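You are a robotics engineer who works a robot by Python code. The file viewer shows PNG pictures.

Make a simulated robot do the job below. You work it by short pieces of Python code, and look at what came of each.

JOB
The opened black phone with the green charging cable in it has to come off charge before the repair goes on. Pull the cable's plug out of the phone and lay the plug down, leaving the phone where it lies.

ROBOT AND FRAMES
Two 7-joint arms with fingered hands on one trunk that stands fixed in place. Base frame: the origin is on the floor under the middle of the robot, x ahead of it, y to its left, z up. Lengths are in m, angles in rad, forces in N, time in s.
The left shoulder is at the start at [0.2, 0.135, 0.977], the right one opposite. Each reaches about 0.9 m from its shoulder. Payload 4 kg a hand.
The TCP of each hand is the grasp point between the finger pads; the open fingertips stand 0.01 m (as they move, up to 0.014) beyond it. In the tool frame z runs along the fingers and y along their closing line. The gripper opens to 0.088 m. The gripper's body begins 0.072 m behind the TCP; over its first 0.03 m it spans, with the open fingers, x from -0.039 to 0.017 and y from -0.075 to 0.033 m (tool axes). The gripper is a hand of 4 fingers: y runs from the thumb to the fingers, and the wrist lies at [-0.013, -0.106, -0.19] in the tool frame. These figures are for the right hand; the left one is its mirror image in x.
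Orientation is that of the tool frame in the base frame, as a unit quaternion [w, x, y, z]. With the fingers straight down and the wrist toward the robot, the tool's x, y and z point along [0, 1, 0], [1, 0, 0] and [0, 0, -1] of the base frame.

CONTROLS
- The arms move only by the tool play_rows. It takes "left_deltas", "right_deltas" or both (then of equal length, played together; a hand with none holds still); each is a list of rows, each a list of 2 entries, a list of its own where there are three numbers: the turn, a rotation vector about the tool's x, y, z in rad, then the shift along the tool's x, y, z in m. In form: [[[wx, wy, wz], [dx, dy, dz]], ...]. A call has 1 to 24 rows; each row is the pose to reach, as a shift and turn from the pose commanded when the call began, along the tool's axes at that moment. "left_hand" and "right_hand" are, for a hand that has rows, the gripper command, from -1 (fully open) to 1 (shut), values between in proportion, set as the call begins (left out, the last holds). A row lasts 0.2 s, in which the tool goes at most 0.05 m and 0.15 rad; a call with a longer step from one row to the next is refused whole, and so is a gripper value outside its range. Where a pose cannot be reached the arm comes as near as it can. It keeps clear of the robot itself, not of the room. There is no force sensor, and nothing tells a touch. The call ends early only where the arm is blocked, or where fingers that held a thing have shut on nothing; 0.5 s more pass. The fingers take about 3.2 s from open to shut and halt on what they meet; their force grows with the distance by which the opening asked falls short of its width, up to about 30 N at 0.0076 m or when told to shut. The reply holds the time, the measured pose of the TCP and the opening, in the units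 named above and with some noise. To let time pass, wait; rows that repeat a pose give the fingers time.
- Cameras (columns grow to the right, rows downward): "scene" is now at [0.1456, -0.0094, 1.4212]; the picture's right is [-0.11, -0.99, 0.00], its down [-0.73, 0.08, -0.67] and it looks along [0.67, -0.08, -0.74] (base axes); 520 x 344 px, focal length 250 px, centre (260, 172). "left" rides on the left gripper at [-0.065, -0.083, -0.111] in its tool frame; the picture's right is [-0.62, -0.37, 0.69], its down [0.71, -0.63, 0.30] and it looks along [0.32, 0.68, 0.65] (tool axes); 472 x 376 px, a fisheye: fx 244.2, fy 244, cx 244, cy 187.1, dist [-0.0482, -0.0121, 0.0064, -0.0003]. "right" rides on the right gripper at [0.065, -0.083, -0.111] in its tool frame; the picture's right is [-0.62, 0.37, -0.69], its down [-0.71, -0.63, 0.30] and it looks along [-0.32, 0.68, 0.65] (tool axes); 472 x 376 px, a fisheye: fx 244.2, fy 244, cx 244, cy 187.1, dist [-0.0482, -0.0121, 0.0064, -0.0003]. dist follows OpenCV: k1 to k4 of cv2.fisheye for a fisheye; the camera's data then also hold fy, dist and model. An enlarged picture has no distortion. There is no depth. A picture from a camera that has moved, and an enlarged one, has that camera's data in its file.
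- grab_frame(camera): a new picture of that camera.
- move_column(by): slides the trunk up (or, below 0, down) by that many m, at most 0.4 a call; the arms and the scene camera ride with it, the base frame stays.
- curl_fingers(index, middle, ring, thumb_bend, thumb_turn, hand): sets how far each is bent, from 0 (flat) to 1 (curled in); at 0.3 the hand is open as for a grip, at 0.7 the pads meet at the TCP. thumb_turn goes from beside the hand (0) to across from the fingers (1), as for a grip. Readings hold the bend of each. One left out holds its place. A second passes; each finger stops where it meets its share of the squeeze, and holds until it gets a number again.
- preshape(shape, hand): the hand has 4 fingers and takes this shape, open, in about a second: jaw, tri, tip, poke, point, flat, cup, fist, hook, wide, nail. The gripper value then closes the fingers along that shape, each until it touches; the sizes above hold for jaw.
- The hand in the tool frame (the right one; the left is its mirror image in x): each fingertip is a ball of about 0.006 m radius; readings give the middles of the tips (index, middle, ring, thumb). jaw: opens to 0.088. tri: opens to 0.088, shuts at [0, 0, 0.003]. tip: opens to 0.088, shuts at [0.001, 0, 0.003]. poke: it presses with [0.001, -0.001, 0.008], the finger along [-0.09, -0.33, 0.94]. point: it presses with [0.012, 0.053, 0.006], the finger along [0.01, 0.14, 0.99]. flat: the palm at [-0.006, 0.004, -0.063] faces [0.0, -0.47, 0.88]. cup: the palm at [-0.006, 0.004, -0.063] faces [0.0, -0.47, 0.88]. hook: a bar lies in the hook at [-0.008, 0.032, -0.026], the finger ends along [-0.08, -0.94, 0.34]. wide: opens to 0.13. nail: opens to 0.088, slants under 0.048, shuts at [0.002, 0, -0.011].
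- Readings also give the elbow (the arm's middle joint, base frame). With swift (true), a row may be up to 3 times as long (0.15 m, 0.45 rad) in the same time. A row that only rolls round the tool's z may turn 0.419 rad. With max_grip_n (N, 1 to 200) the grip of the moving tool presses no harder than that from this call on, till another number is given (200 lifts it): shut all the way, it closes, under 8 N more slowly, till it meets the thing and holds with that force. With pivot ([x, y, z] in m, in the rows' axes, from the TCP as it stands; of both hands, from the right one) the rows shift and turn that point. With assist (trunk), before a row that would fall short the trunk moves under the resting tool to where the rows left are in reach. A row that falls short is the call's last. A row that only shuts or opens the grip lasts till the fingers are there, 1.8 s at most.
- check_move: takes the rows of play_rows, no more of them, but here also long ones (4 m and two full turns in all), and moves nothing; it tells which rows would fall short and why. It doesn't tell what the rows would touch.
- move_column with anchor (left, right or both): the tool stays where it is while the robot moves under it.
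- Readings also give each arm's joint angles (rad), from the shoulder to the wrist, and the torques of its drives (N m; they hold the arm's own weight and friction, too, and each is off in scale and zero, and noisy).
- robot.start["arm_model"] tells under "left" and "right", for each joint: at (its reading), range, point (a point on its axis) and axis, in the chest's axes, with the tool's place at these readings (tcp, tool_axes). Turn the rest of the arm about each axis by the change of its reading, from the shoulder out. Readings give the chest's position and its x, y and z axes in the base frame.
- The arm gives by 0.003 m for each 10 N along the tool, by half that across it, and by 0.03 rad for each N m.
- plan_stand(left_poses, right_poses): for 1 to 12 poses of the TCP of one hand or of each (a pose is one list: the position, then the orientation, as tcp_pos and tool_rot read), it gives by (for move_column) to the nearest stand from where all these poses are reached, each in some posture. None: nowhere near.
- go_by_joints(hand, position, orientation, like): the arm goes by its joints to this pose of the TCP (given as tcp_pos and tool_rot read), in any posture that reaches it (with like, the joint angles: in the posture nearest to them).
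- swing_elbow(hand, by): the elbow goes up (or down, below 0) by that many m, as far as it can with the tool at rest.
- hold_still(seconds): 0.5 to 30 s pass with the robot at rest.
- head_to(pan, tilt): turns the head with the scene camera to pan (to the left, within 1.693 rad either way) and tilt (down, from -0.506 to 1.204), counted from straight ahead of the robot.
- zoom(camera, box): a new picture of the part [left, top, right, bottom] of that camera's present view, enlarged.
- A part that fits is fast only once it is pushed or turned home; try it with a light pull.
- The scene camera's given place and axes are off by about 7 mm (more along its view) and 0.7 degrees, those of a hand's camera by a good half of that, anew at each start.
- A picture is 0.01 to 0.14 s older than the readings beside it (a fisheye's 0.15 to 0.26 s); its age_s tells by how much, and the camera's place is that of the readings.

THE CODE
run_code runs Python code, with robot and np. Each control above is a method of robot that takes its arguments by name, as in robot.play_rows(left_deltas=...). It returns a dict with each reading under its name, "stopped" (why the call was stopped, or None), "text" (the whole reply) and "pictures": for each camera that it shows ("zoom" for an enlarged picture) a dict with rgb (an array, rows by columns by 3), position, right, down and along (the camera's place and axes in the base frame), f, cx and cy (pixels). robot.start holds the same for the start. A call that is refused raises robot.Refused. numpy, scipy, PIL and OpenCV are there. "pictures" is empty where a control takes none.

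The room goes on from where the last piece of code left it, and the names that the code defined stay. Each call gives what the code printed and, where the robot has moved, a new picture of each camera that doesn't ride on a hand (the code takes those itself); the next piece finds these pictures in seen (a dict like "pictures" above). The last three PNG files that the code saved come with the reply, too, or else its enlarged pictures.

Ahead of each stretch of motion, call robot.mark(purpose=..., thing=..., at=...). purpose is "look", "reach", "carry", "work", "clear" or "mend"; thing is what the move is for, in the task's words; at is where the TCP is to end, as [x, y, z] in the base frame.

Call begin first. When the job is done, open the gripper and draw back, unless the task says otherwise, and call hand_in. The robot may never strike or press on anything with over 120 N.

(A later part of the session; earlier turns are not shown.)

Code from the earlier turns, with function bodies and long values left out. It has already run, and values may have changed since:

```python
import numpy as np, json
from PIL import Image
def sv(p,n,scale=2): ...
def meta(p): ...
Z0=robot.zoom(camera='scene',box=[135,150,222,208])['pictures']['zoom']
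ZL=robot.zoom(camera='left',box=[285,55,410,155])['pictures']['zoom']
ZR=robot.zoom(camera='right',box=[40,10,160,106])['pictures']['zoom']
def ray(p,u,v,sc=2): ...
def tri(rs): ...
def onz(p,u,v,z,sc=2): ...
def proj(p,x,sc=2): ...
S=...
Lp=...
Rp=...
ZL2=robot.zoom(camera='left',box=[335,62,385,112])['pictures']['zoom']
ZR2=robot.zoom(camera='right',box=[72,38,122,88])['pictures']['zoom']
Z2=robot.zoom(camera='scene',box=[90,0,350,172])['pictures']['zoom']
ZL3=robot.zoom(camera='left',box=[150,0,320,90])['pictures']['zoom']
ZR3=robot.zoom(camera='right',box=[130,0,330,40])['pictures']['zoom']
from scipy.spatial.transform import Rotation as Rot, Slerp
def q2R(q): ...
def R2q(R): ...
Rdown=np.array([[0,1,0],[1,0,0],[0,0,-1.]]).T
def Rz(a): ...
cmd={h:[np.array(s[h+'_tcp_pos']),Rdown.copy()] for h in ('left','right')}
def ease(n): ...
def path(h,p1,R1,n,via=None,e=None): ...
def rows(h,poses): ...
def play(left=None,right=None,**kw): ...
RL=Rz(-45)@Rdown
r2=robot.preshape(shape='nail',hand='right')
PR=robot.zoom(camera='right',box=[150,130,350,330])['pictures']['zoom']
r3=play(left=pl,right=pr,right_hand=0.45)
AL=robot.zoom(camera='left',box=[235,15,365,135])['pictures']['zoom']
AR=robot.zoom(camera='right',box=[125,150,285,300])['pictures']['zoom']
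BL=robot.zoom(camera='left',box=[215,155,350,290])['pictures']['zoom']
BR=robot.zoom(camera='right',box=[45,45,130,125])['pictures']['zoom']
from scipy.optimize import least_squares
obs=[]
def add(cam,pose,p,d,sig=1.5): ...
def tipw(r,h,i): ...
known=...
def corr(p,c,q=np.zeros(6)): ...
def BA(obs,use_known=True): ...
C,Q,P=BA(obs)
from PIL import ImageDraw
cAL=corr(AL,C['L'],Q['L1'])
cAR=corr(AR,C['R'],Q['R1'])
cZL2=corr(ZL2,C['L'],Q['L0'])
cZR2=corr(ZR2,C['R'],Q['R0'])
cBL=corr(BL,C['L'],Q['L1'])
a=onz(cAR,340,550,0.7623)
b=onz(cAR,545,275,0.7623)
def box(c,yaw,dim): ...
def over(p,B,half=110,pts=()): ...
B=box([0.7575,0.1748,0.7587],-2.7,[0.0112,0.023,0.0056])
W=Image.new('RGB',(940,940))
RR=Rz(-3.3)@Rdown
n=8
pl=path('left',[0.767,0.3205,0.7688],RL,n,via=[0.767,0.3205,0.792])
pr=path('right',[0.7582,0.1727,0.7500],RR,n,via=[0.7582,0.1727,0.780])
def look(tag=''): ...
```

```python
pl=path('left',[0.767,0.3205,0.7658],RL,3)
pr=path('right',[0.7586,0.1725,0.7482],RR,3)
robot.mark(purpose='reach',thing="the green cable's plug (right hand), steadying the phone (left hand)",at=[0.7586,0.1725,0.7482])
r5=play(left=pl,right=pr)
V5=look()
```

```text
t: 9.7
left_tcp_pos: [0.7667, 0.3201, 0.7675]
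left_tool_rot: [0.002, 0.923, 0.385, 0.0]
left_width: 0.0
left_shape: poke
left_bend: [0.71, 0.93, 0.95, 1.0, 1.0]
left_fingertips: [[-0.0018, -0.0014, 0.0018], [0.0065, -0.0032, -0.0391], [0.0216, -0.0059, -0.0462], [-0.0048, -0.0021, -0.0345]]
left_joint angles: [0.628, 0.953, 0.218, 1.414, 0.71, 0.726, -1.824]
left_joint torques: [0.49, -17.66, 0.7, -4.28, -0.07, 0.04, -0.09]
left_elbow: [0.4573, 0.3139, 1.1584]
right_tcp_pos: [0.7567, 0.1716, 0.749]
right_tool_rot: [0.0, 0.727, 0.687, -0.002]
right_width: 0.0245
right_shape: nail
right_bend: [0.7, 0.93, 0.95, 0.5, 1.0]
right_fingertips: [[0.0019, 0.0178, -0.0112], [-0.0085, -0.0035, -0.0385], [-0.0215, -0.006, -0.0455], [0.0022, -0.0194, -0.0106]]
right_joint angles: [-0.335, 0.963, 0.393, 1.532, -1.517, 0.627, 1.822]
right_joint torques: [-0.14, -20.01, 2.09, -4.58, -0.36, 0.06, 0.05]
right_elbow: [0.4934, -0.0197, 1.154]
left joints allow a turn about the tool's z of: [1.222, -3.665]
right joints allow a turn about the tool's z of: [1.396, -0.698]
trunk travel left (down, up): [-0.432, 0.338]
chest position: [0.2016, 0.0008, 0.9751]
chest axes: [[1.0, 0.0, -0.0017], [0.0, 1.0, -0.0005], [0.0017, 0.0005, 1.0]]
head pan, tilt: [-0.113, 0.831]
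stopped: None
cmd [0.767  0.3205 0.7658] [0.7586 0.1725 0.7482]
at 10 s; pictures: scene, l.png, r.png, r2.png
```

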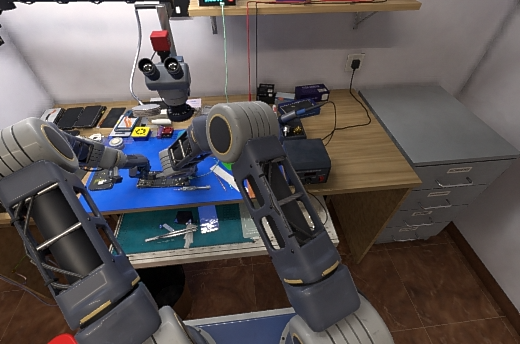

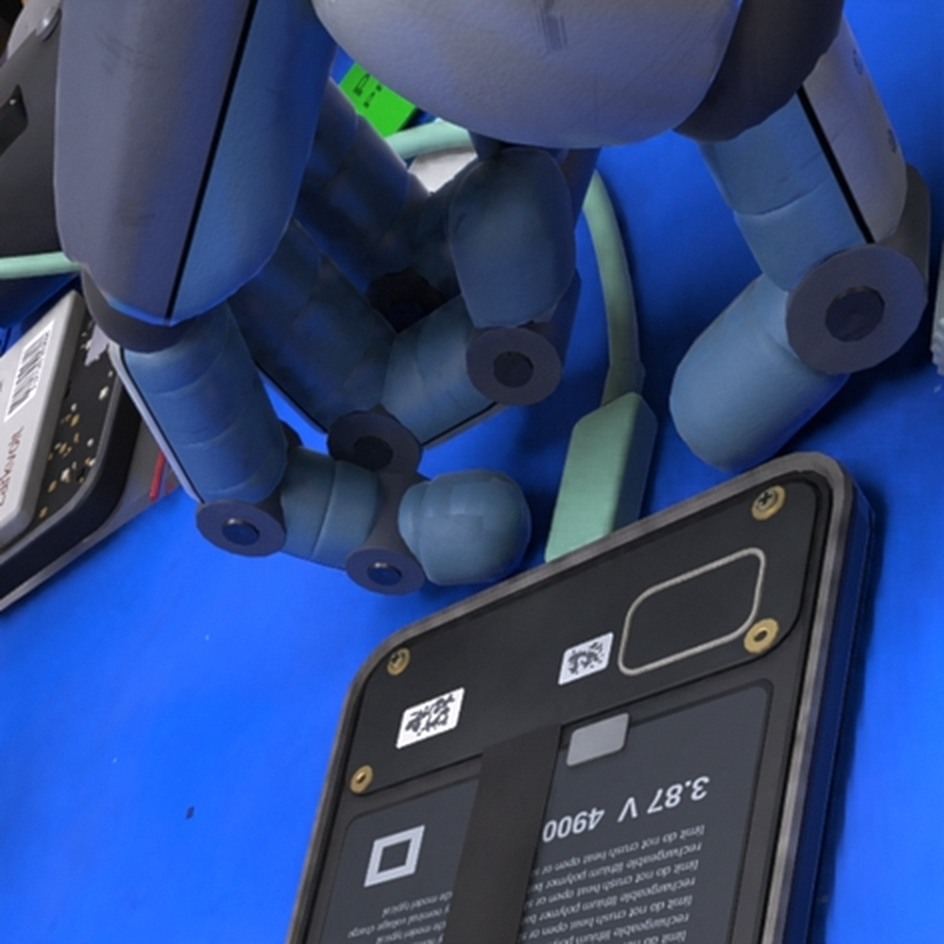

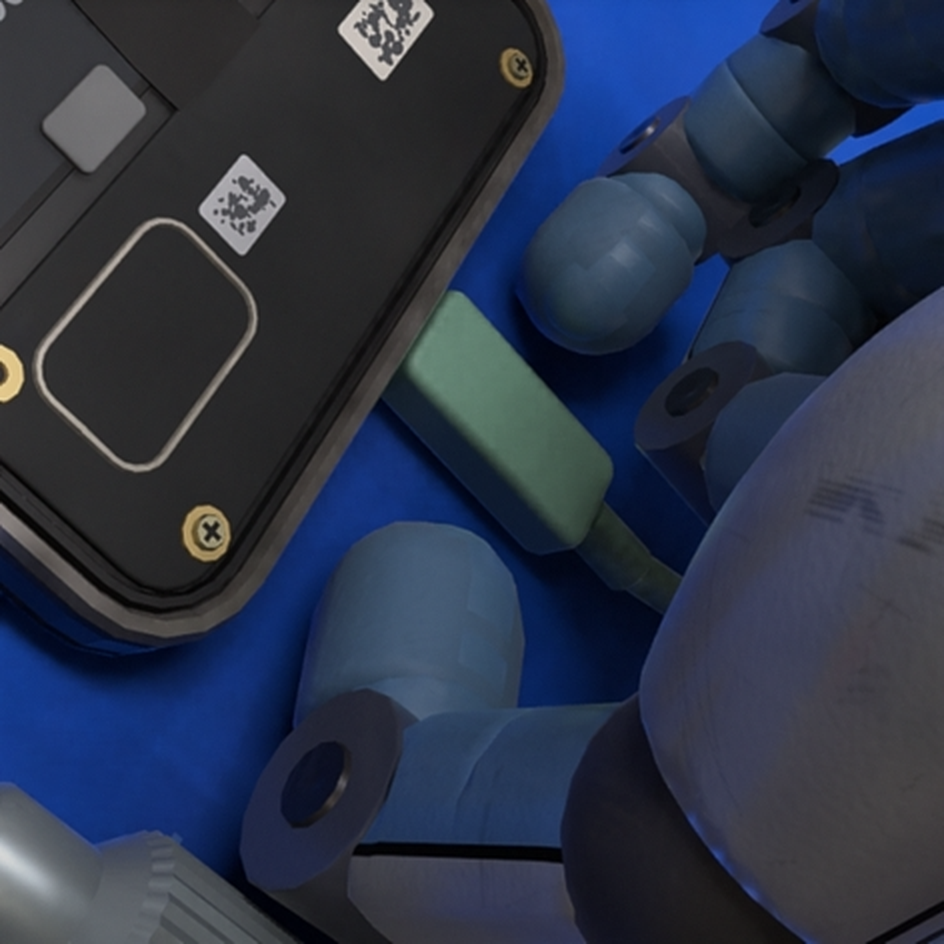

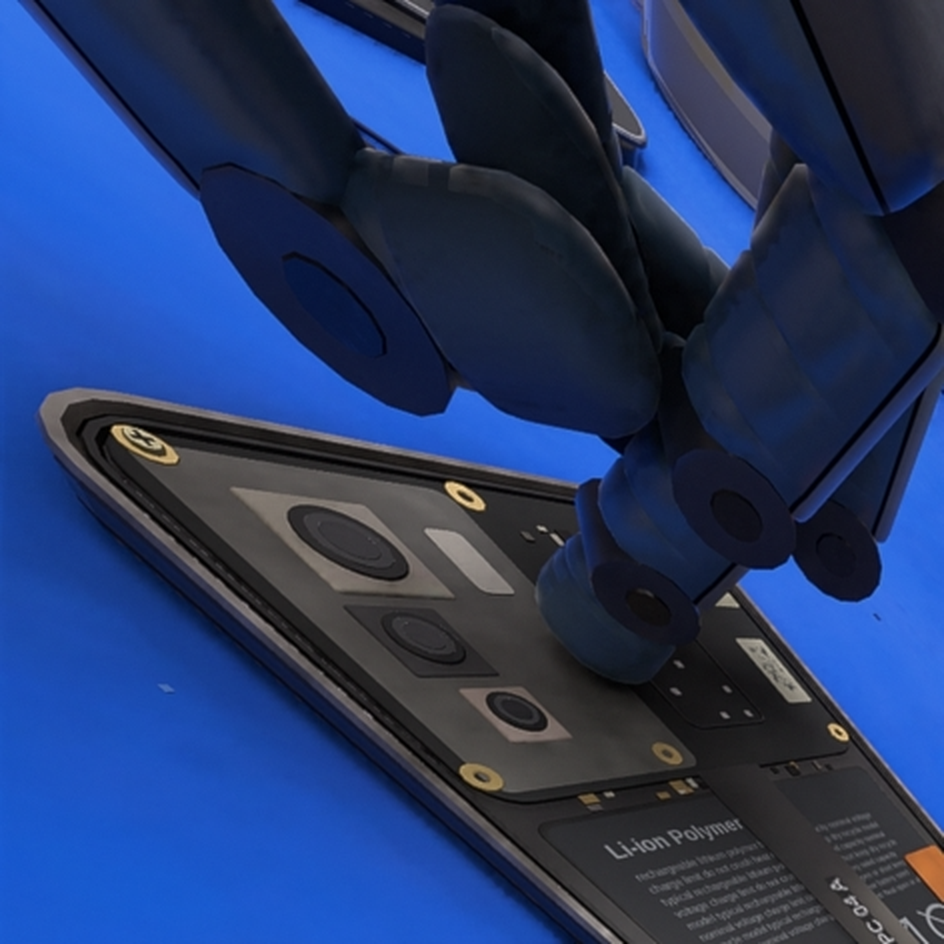

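```python
pl=path('left',[0.767,0.3205,0.7630],RL,3)
pr=path('right',[0.7590,0.1725,0.7464],RR,3)
robot.mark(purpose='reach',thing="the green cable's plug (right hand), steadying the phone (left hand)",at=[0.759,0.1725,0.7464])
r6=play(left=pl,right=pr)
V6=look()
```

```text
t: 10.8
left_tcp_pos: [0.7667, 0.3201, 0.767]
left_tool_rot: [0.004, 0.923, 0.385, 0.0]
left_width: 0.0
left_shape: poke
left_bend: [0.71, 0.93, 0.95, 1.0, 1.0]
left_fingertips: [[-0.0018, -0.0014, 0.0018], [0.0065, -0.0032, -0.0391], [0.0216, -0.0059, -0.0462], [-0.0055, -0.0033, -0.0355]]
left_joint angles: [0.63, 0.955, 0.22, 1.415, 0.71, 0.723, -1.827]
left_joint torques: [0.42, -15.29, 0.54, -2.84, -0.27, -0.13, -0.17]
left_elbow: [0.4585, 0.3136, 1.1551]
right_tcp_pos: [0.758, 0.1711, 0.7477]
right_tool_rot: [0.0, 0.727, 0.687, -0.001]
right_width: 0.0247
right_shape: nail
right_bend: [0.7, 0.93, 0.95, 0.5, 1.0]
right_fingertips: [[0.0019, 0.0178, -0.0112], [-0.0085, -0.0035, -0.0385], [-0.0215, -0.006, -0.0455], [0.0022, -0.0194, -0.0106]]
right_joint angles: [-0.335, 0.967, 0.391, 1.531, -1.52, 0.625, 1.826]
right_joint torques: [-0.43, -18.94, 2.78, -3.86, -0.05, -0.14, -0.03]
right_elbow: [0.4956, -0.0191, 1.1541]
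left joints allow a turn about the tool's z of: [1.222, -3.665]
right joints allow a turn about the tool's z of: [1.396, -0.698]
trunk travel left (down, up): [-0.432, 0.338]
chest position: [0.2015, 0.0008, 0.9752]
chest axes: [[1.0, 0.0, -0.0015], [0.0, 1.0, -0.0004], [0.0015, 0.0004, 1.0]]
head pan, tilt: [-0.113, 0.831]
stopped: None
cmd [0.767  0.3205 0.763 ] [0.759  0.1725 0.7464]
at 11 s; pictures: scene, l.png, r.png, r2.png
```

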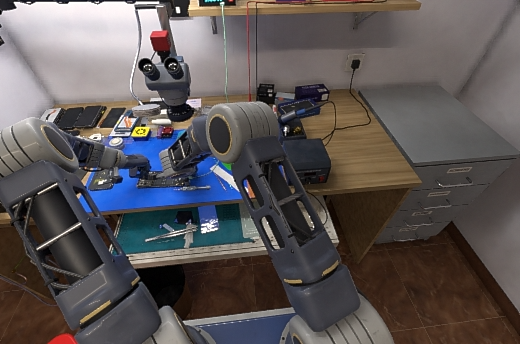

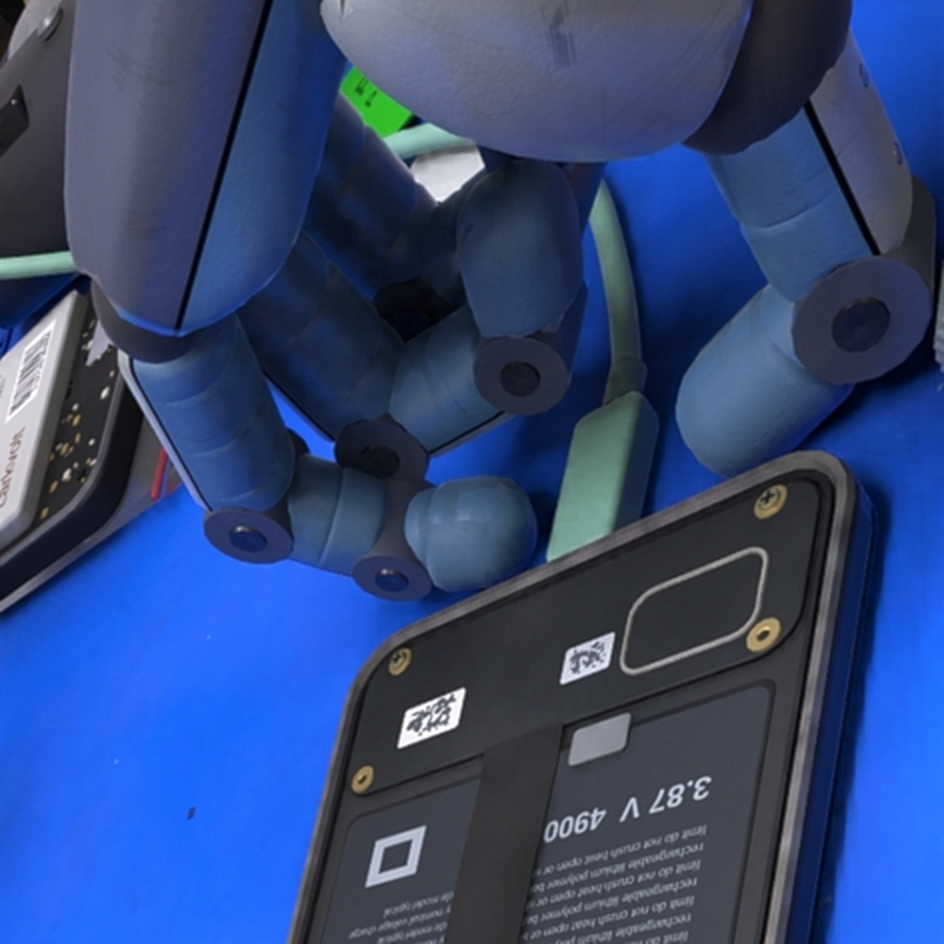

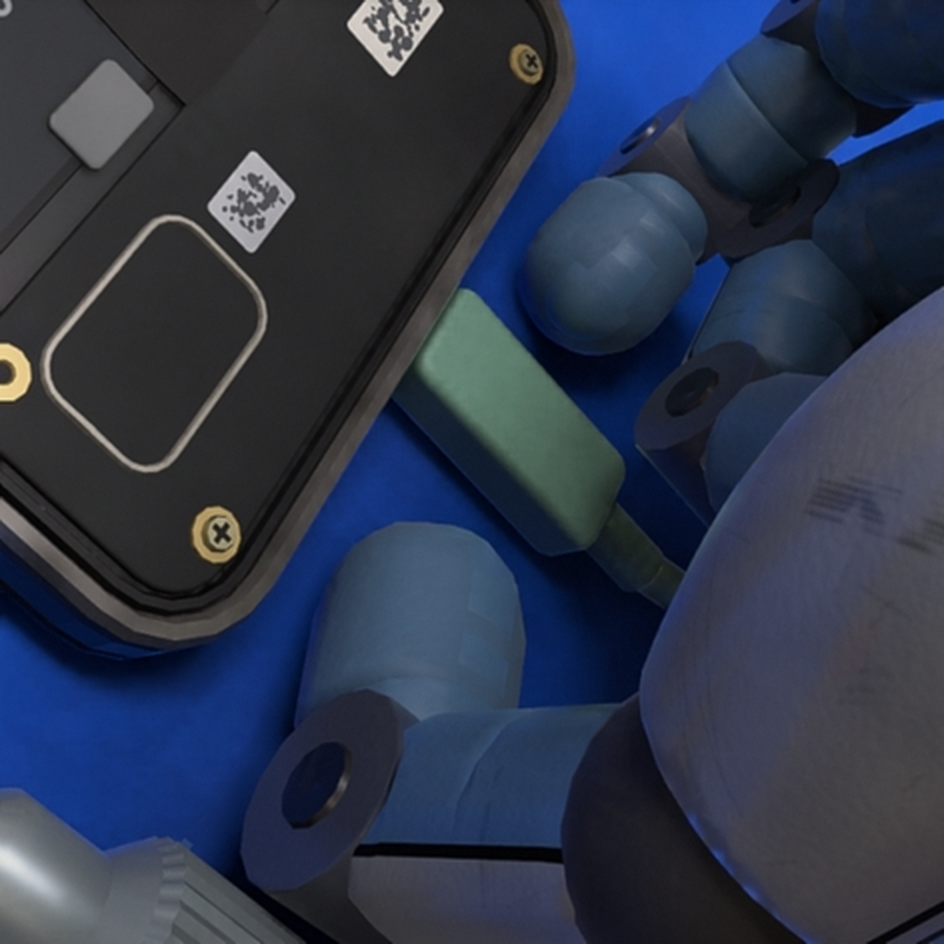

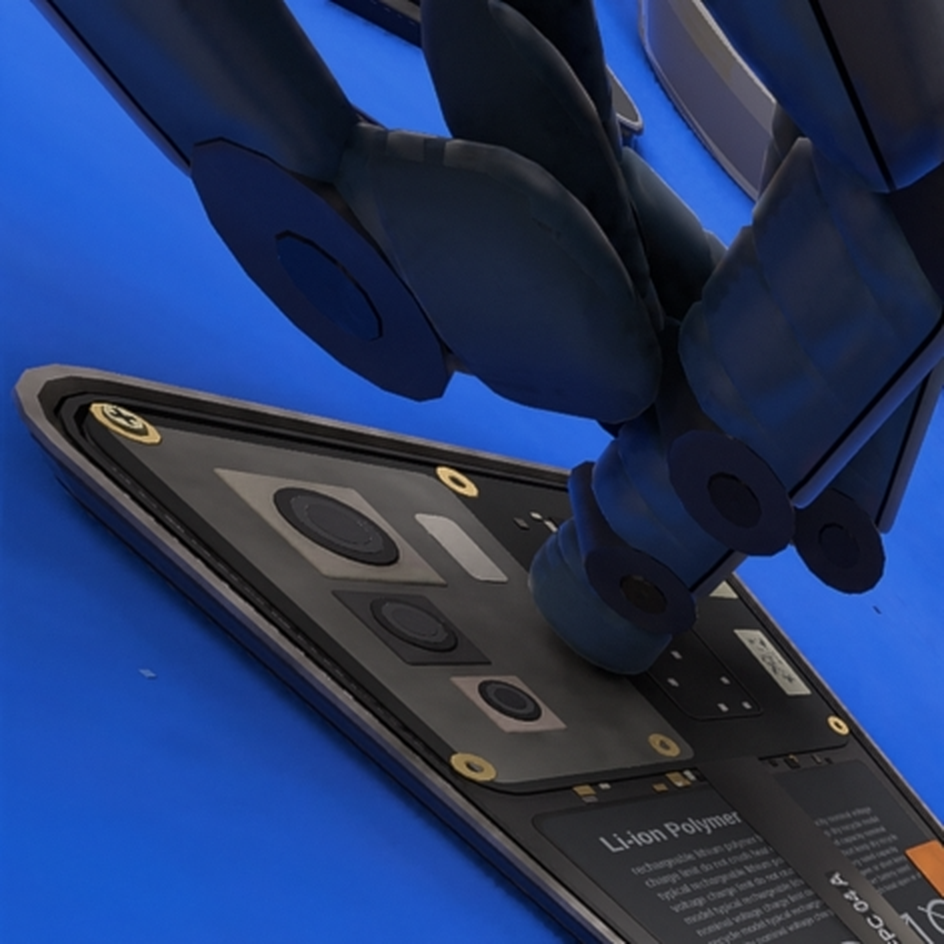

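```python
robot.mark(purpose='reach',thing="the green cable's plug",at=[0.759,0.1725,0.7464])
r7=play(right=[tuple(cmd['right'])],right_hand=1.0,max_grip_n=15)
V7=look()
```

```text
t: 12.5
left_tcp_pos: [0.7663, 0.3204, 0.7674]
left_tool_rot: [0.004, 0.923, 0.385, 0.0]
left_width: 0.0
left_shape: poke
left_bend: [0.71, 0.93, 0.95, 1.0, 1.0]
left_fingertips: [[-0.0021, 0.0005, 0.0025], [0.0065, -0.0032, -0.0391], [0.0216, -0.0059, -0.0462], [-0.0052, -0.0023, -0.035]]
left_joint angles: [0.63, 0.953, 0.22, 1.415, 0.71, 0.724, -1.826]
left_joint torques: [-0.2, -14.96, 0.68, -3.03, -0.19, -0.13, -0.17]
left_elbow: [0.4585, 0.3136, 1.1551]
right_tcp_pos: [0.7587, 0.1702, 0.7481]
right_tool_rot: [0.001, 0.728, 0.685, -0.002]
right_width: 0.0084
right_shape: nail
right_bend: [0.74, 0.97, 0.99, 0.5, 1.0]
right_fingertips: [[0.006, 0.0093, -0.0111], [-0.0065, -0.0036, -0.0452], [-0.0206, -0.0062, -0.0509], [0.0029, -0.0109, -0.0128]]
right_joint angles: [-0.335, 0.967, 0.391, 1.529, -1.518, 0.625, 1.824]
right_joint torques: [-1.89, -19.19, 4.43, -3.58, 0.0, -0.75, -0.06]
right_elbow: [0.4956, -0.0191, 1.1541]
right joints allow a turn about the tool's z of: [1.396, -0.698]
trunk travel left (down, up): [-0.432, 0.338]
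chest position: [0.2015, 0.0007, 0.9751]
chest axes: [[1.0, 0.0, -0.0015], [0.0, 1.0, -0.0003], [0.0015, 0.0003, 1.0]]
head pan, tilt: [-0.113, 0.831]
stopped: None
cmd [0.767  0.3205 0.763 ] [0.759  0.1725 0.7464]
at 12 s; pictures: scene, l.png, r.png, r2.png
```

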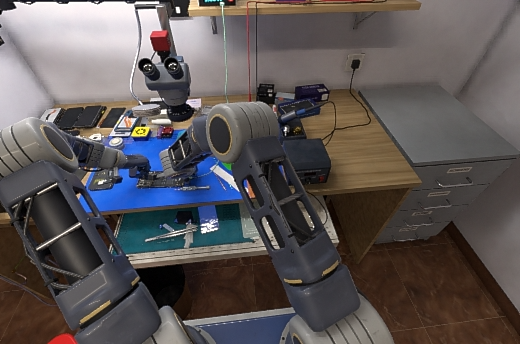

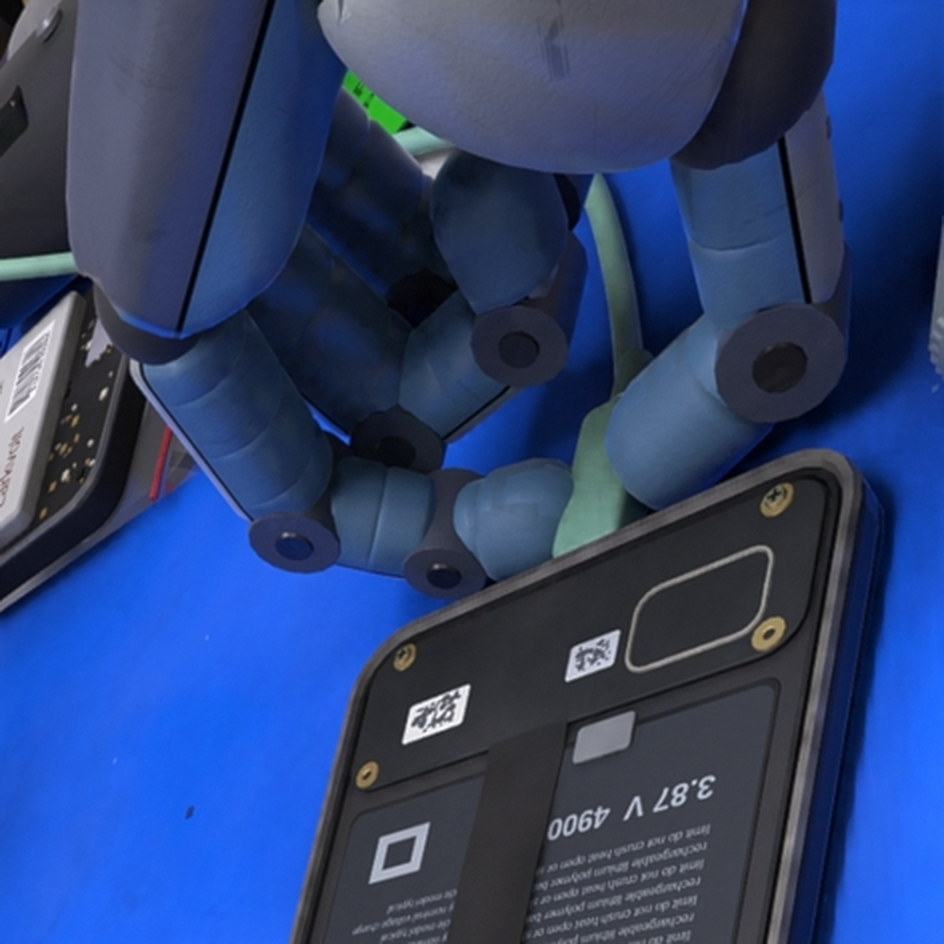

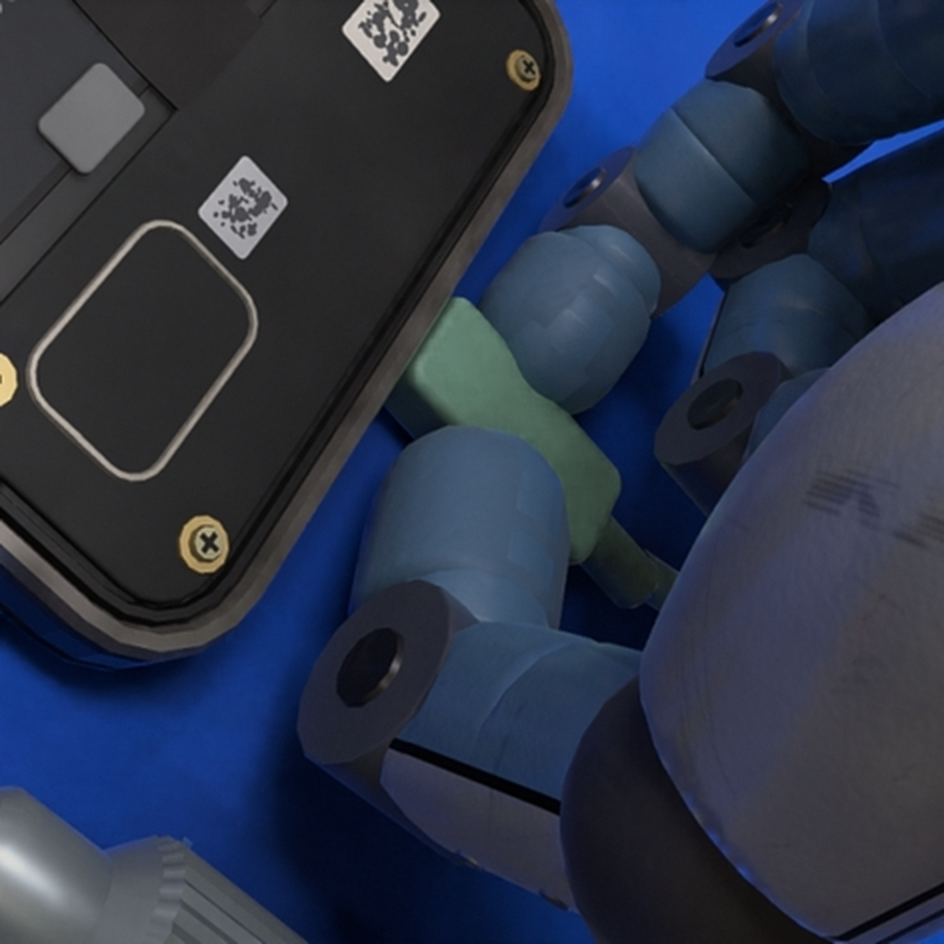

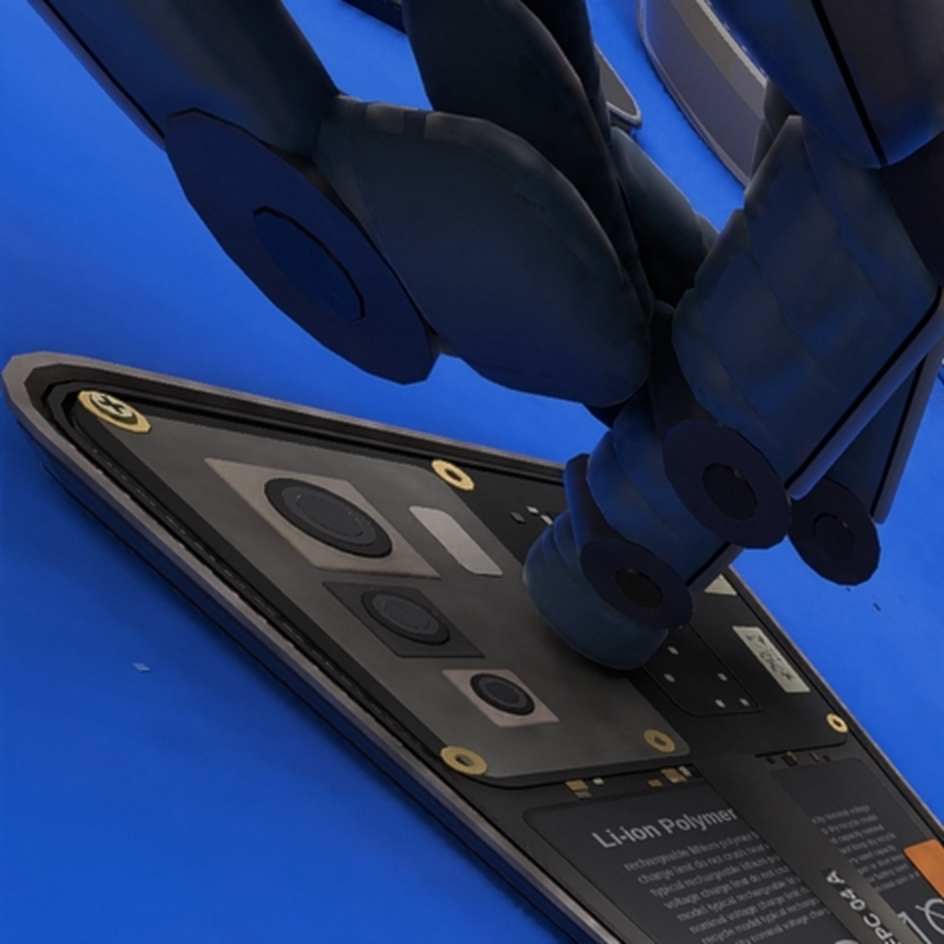

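```python
ax=-RR[:,0]
p0=cmd['right'][0].copy()
tgt=p0+ax*0.020+np.array([0,0,0.001])
robot.mark(purpose='work',thing="the green cable's plug",at=tgt.tolist())
r8=play(right=path('right',tgt,RR,9,via=p0+ax*0.008+np.array([0,0,0.001])))
V8=look()
```

```text
t: 14.8
left_tcp_pos: [0.7652, 0.3194, 0.7682]
left_tool_rot: [0.004, 0.923, 0.385, 0.0]
left_width: 0.0
left_shape: poke
left_bend: [0.71, 0.93, 0.95, 1.0, 1.0]
left_fingertips: [[-0.0022, 0.0002, 0.003], [0.0065, -0.0032, -0.0391], [0.0216, -0.0059, -0.0462], [-0.0052, -0.0023, -0.035]]
left_joint angles: [0.63, 0.953, 0.22, 1.415, 0.71, 0.726, -1.826]
left_joint torques: [-0.27, -15.36, 0.63, -3.47, -0.14, -0.43, -0.17]
left_elbow: [0.4585, 0.3136, 1.1551]
right_tcp_pos: [0.7564, 0.1515, 0.7488]
right_tool_rot: [-0.002, 0.726, 0.688, -0.002]
right_width: 0.0057
right_shape: nail
right_bend: [0.74, 1.0, 1.0, 0.5, 1.0]
right_fingertips: [[0.0044, 0.0078, -0.0097], [-0.0069, -0.0012, -0.0494], [-0.0208, -0.0031, -0.0549], [0.0038, -0.0106, -0.0122]]
right_joint angles: [-0.311, 0.937, 0.372, 1.587, -1.557, 0.588, 1.861]
right_joint torques: [-0.37, -19.84, 2.11, -4.71, -0.29, 0.23, 0.06]
right_elbow: [0.4936, -0.0271, 1.1624]
right joints allow a turn about the tool's z of: [1.571, -0.524]
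trunk travel left (down, up): [-0.432, 0.338]
chest position: [0.2014, 0.0008, 0.9751]
chest axes: [[1.0, 0.0, -0.0015], [0.0, 1.0, -0.0004], [0.0015, 0.0004, 1.0]]
head pan, tilt: [-0.113, 0.831]
stopped: None
cmd [0.767  0.3205 0.763 ] [0.7578 0.1525 0.7474]
at 15 s; pictures: scene, l.png, r.png, r2.png
```

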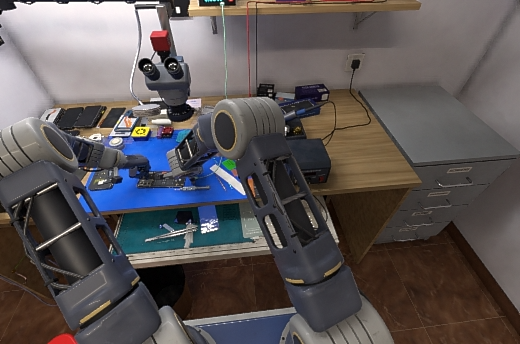

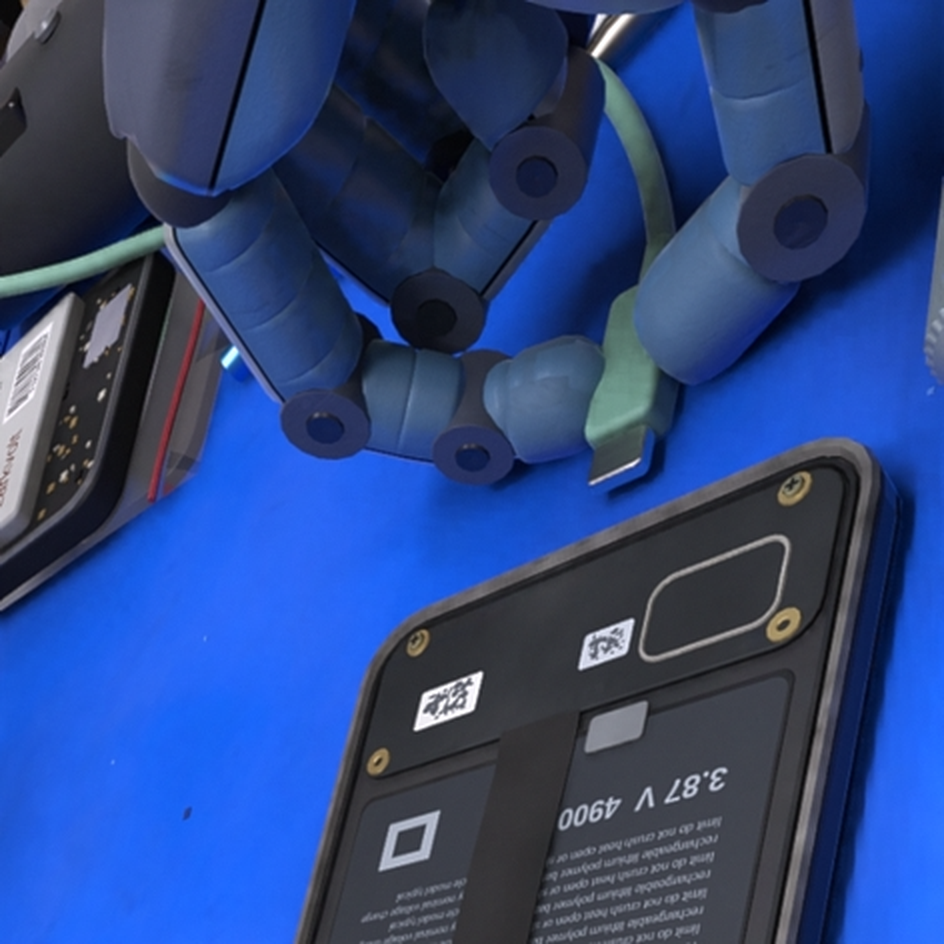

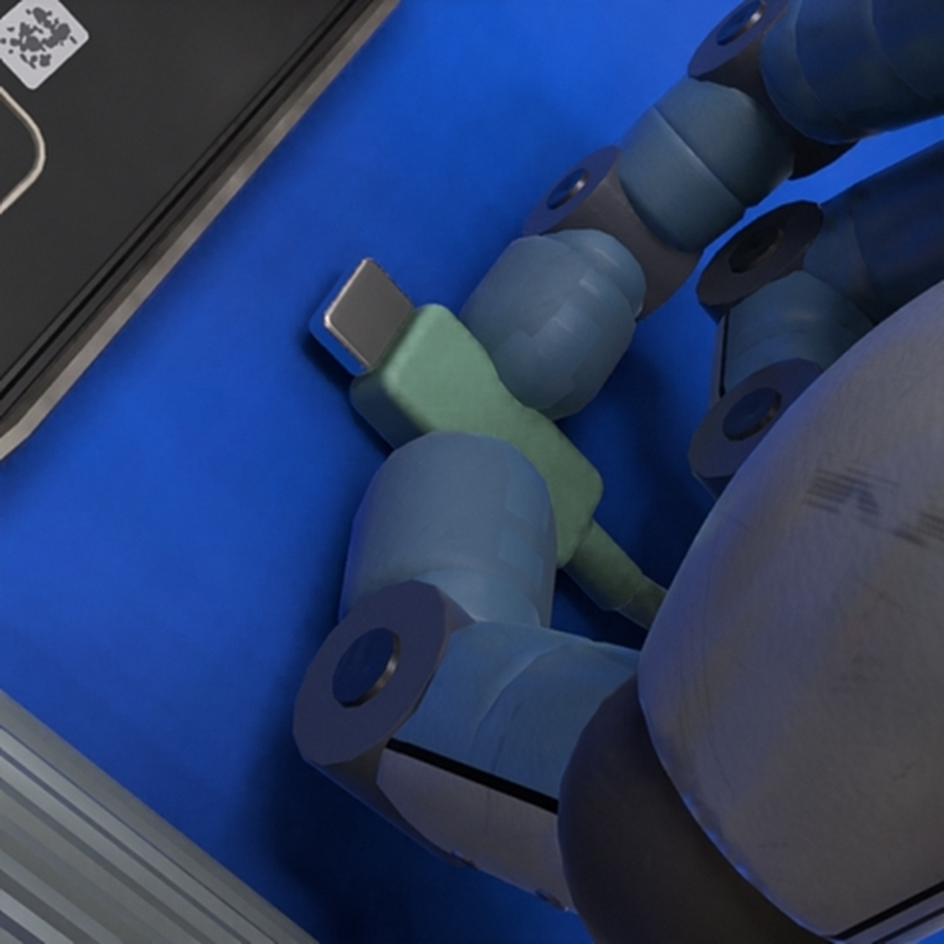

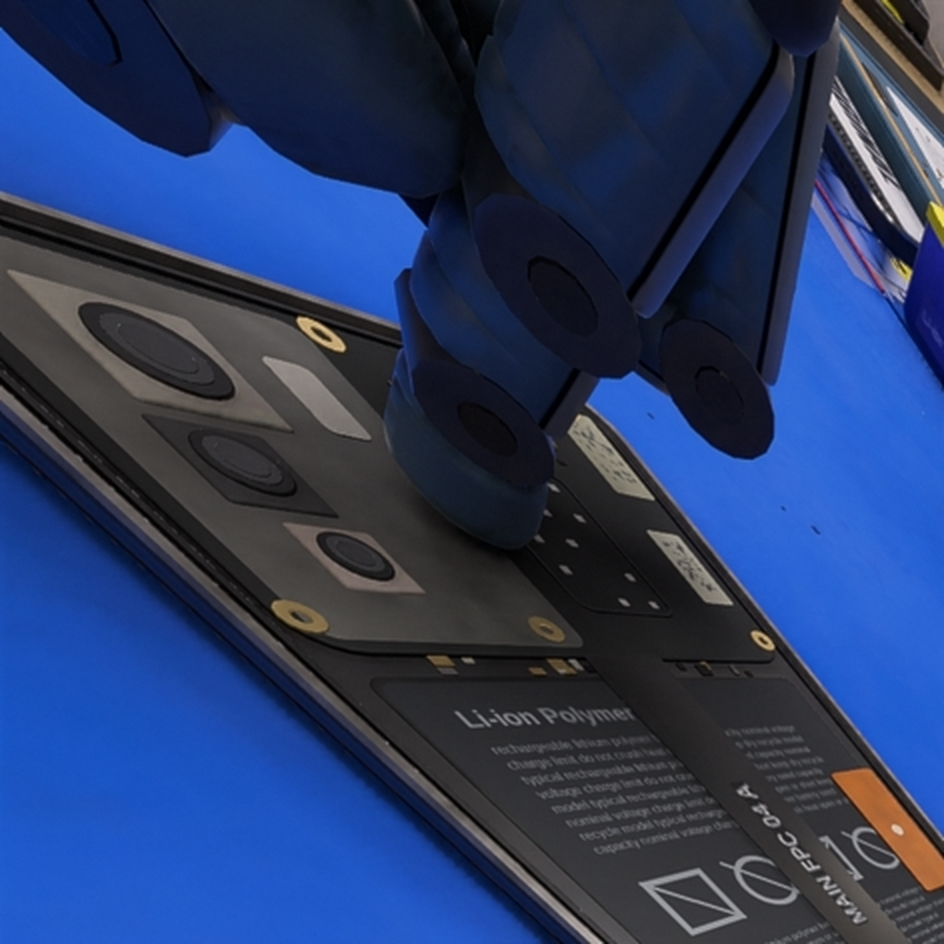

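```python
Z8=robot.zoom(camera='scene',box=[130,130,270,222])['pictures']['zoom']; sv(Z8,'z.png')
L8=robot.zoom(camera='left',box=[170,0,370,130])['pictures']['zoom']; sv(L8,'l.png')
R8=robot.grab_frame(camera='right')['pictures']['right']; sv(R8,'r.png')
cZ0=corr(Z0,C['S'],Q['S0'])
print([onz(cZ0,*q,0.756) for q in [(895,225),(960,180),(935,90),(870,30),(890,425),(850,290),(900,265)]])
```

```text
[array([0.7978, 0.1027, 0.756 ]), array([0.8154, 0.0829, 0.756 ]), array([0.8574, 0.0914, 0.756 ]), array([0.8885, 0.1133, 0.756 ]), array([0.7167, 0.1021, 0.756 ]), array([0.7717, 0.1156, 0.756 ]), array([0.7806, 0.1008, 0.756 ])]
at 15 s; pictures: z.png, l.png, r.png
```

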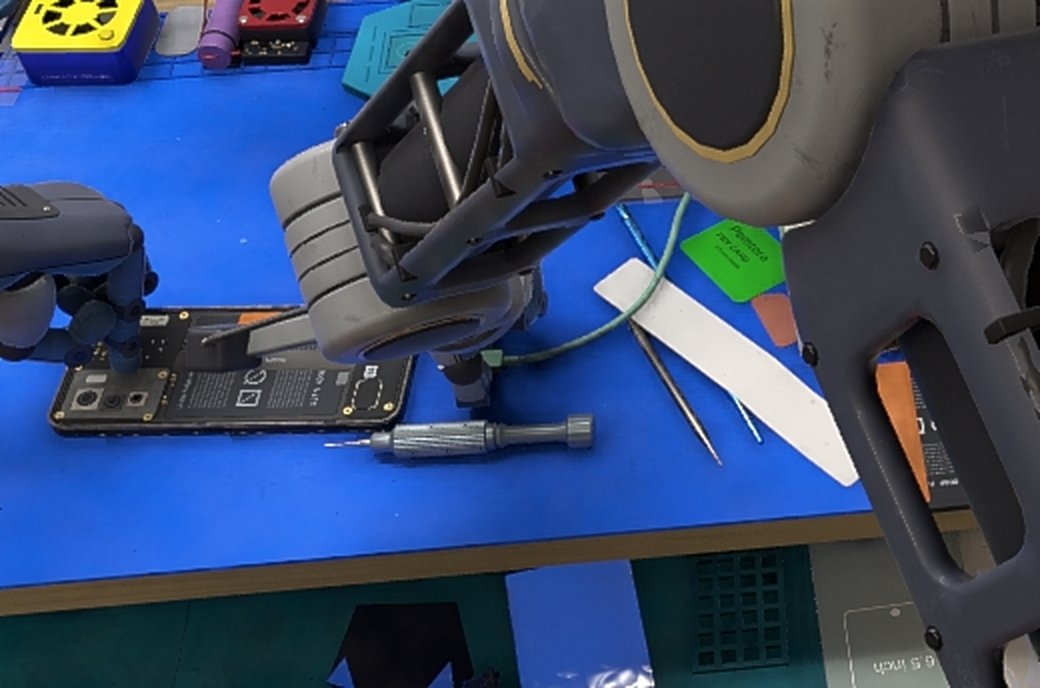

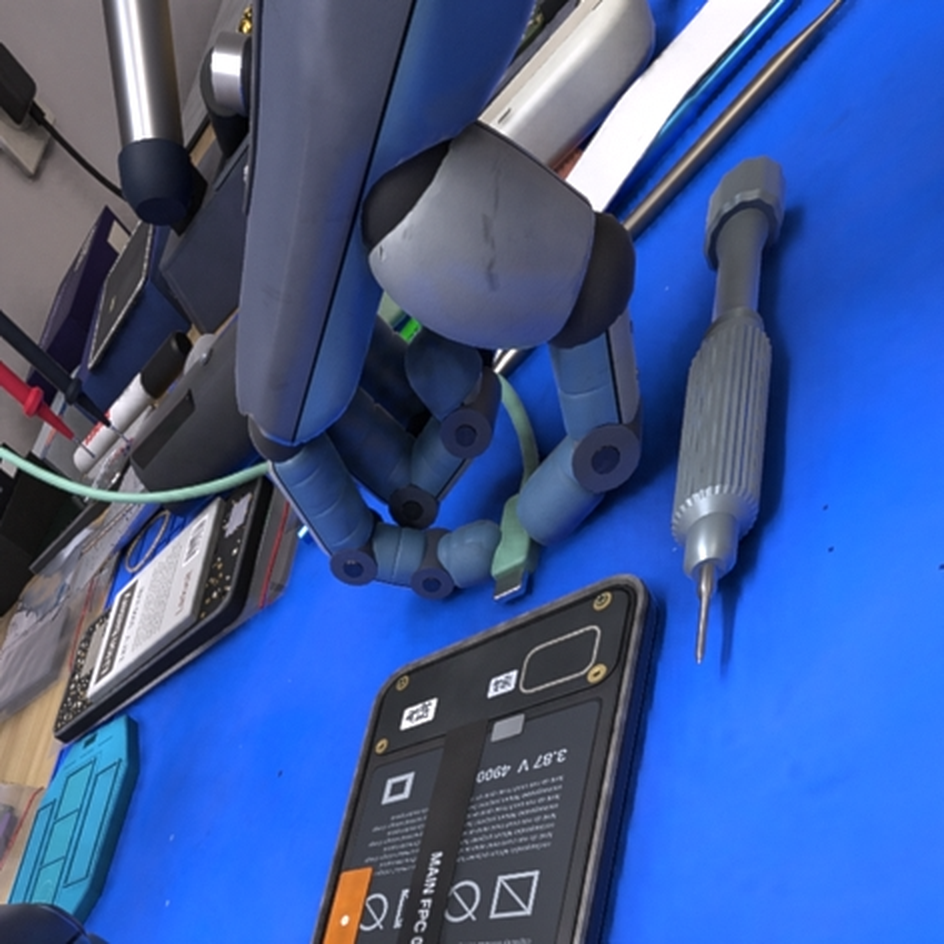

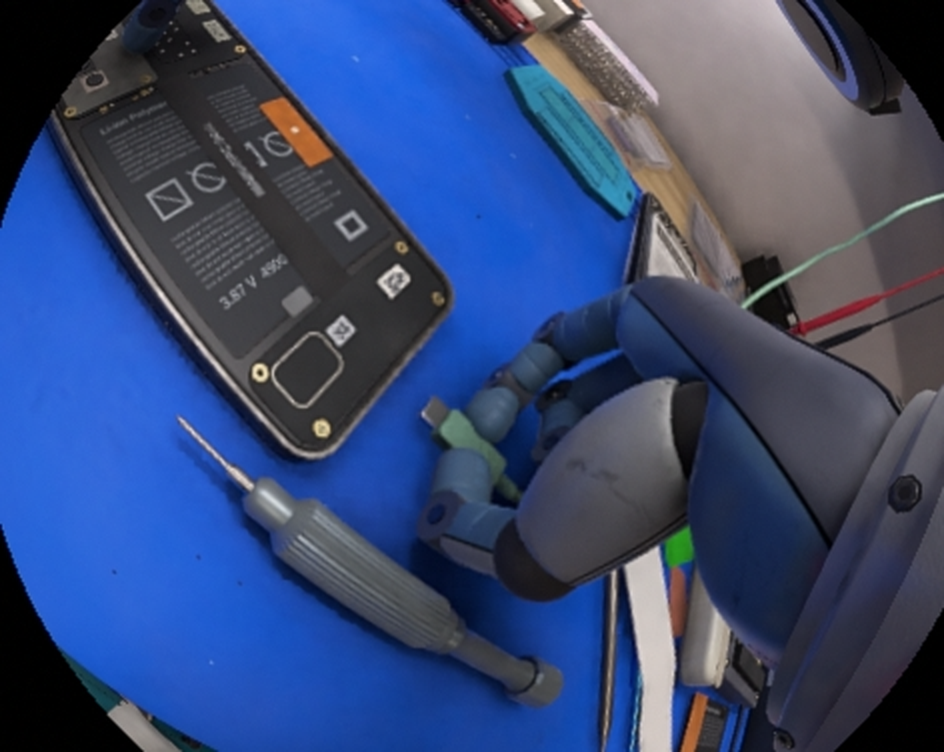

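```python
p0=cmd['right'][0].copy()
tgt=np.array([0.7605,0.1305,0.7464])
robot.mark(purpose='carry',thing="the green cable's plug",at=tgt.tolist())
r9=play(right=path('right',tgt,Rz(2)@Rdown,7,via=[0.760,0.135,0.755]))
V9=look()
Z9=robot.zoom(camera='scene',box=[130,130,270,222])['pictures']['zoom']; sv(Z9,'r2.png')
```

```text
t: 16.6
left_tcp_pos: [0.7651, 0.3198, 0.7685]
left_tool_rot: [0.004, 0.923, 0.385, 0.0]
left_width: 0.0
left_shape: poke
left_bend: [0.7, 0.93, 0.95, 1.0, 1.0]
left_fingertips: [[-0.0017, 0.0009, 0.0033], [0.0065, -0.0032, -0.0391], [0.0216, -0.0059, -0.0462], [-0.0052, -0.0023, -0.035]]
left_joint angles: [0.63, 0.953, 0.22, 1.415, 0.71, 0.724, -1.827]
left_joint torques: [-0.65, -14.72, 0.9, -3.33, -0.06, -0.37, -0.17]
left_elbow: [0.4585, 0.3136, 1.1551]
right_tcp_pos: [0.7594, 0.1305, 0.7483]
right_tool_rot: [-0.002, 0.695, 0.719, -0.001]
right_width: 0.0058
right_shape: nail
right_bend: [0.74, 1.0, 1.0, 0.5, 1.0]
right_fingertips: [[0.0044, 0.0078, -0.0097], [-0.0069, -0.0012, -0.0494], [-0.0208, -0.0031, -0.0549], [0.0038, -0.0106, -0.0122]]
right_joint angles: [-0.244, 0.916, 0.375, 1.642, -1.655, 0.503, 1.847]
right_joint torques: [0.89, -18.98, 1.56, -4.58, -0.17, 0.24, -0.02]
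right_elbow: [0.4949, -0.0473, 1.1704]
right joints allow a turn about the tool's z of: [1.745, -2.443]
trunk travel left (down, up): [-0.432, 0.338]
chest position: [0.2013, 0.0008, 0.9754]
chest axes: [[1.0, 0.0, -0.0014], [0.0, 1.0, -0.0004], [0.0014, 0.0004, 1.0]]
head pan, tilt: [-0.113, 0.831]
stopped: None
cmd [0.767  0.3205 0.763 ] [0.7605 0.1305 0.7464]
at 17 s; pictures: scene, l.png, r.png, r2.png
```

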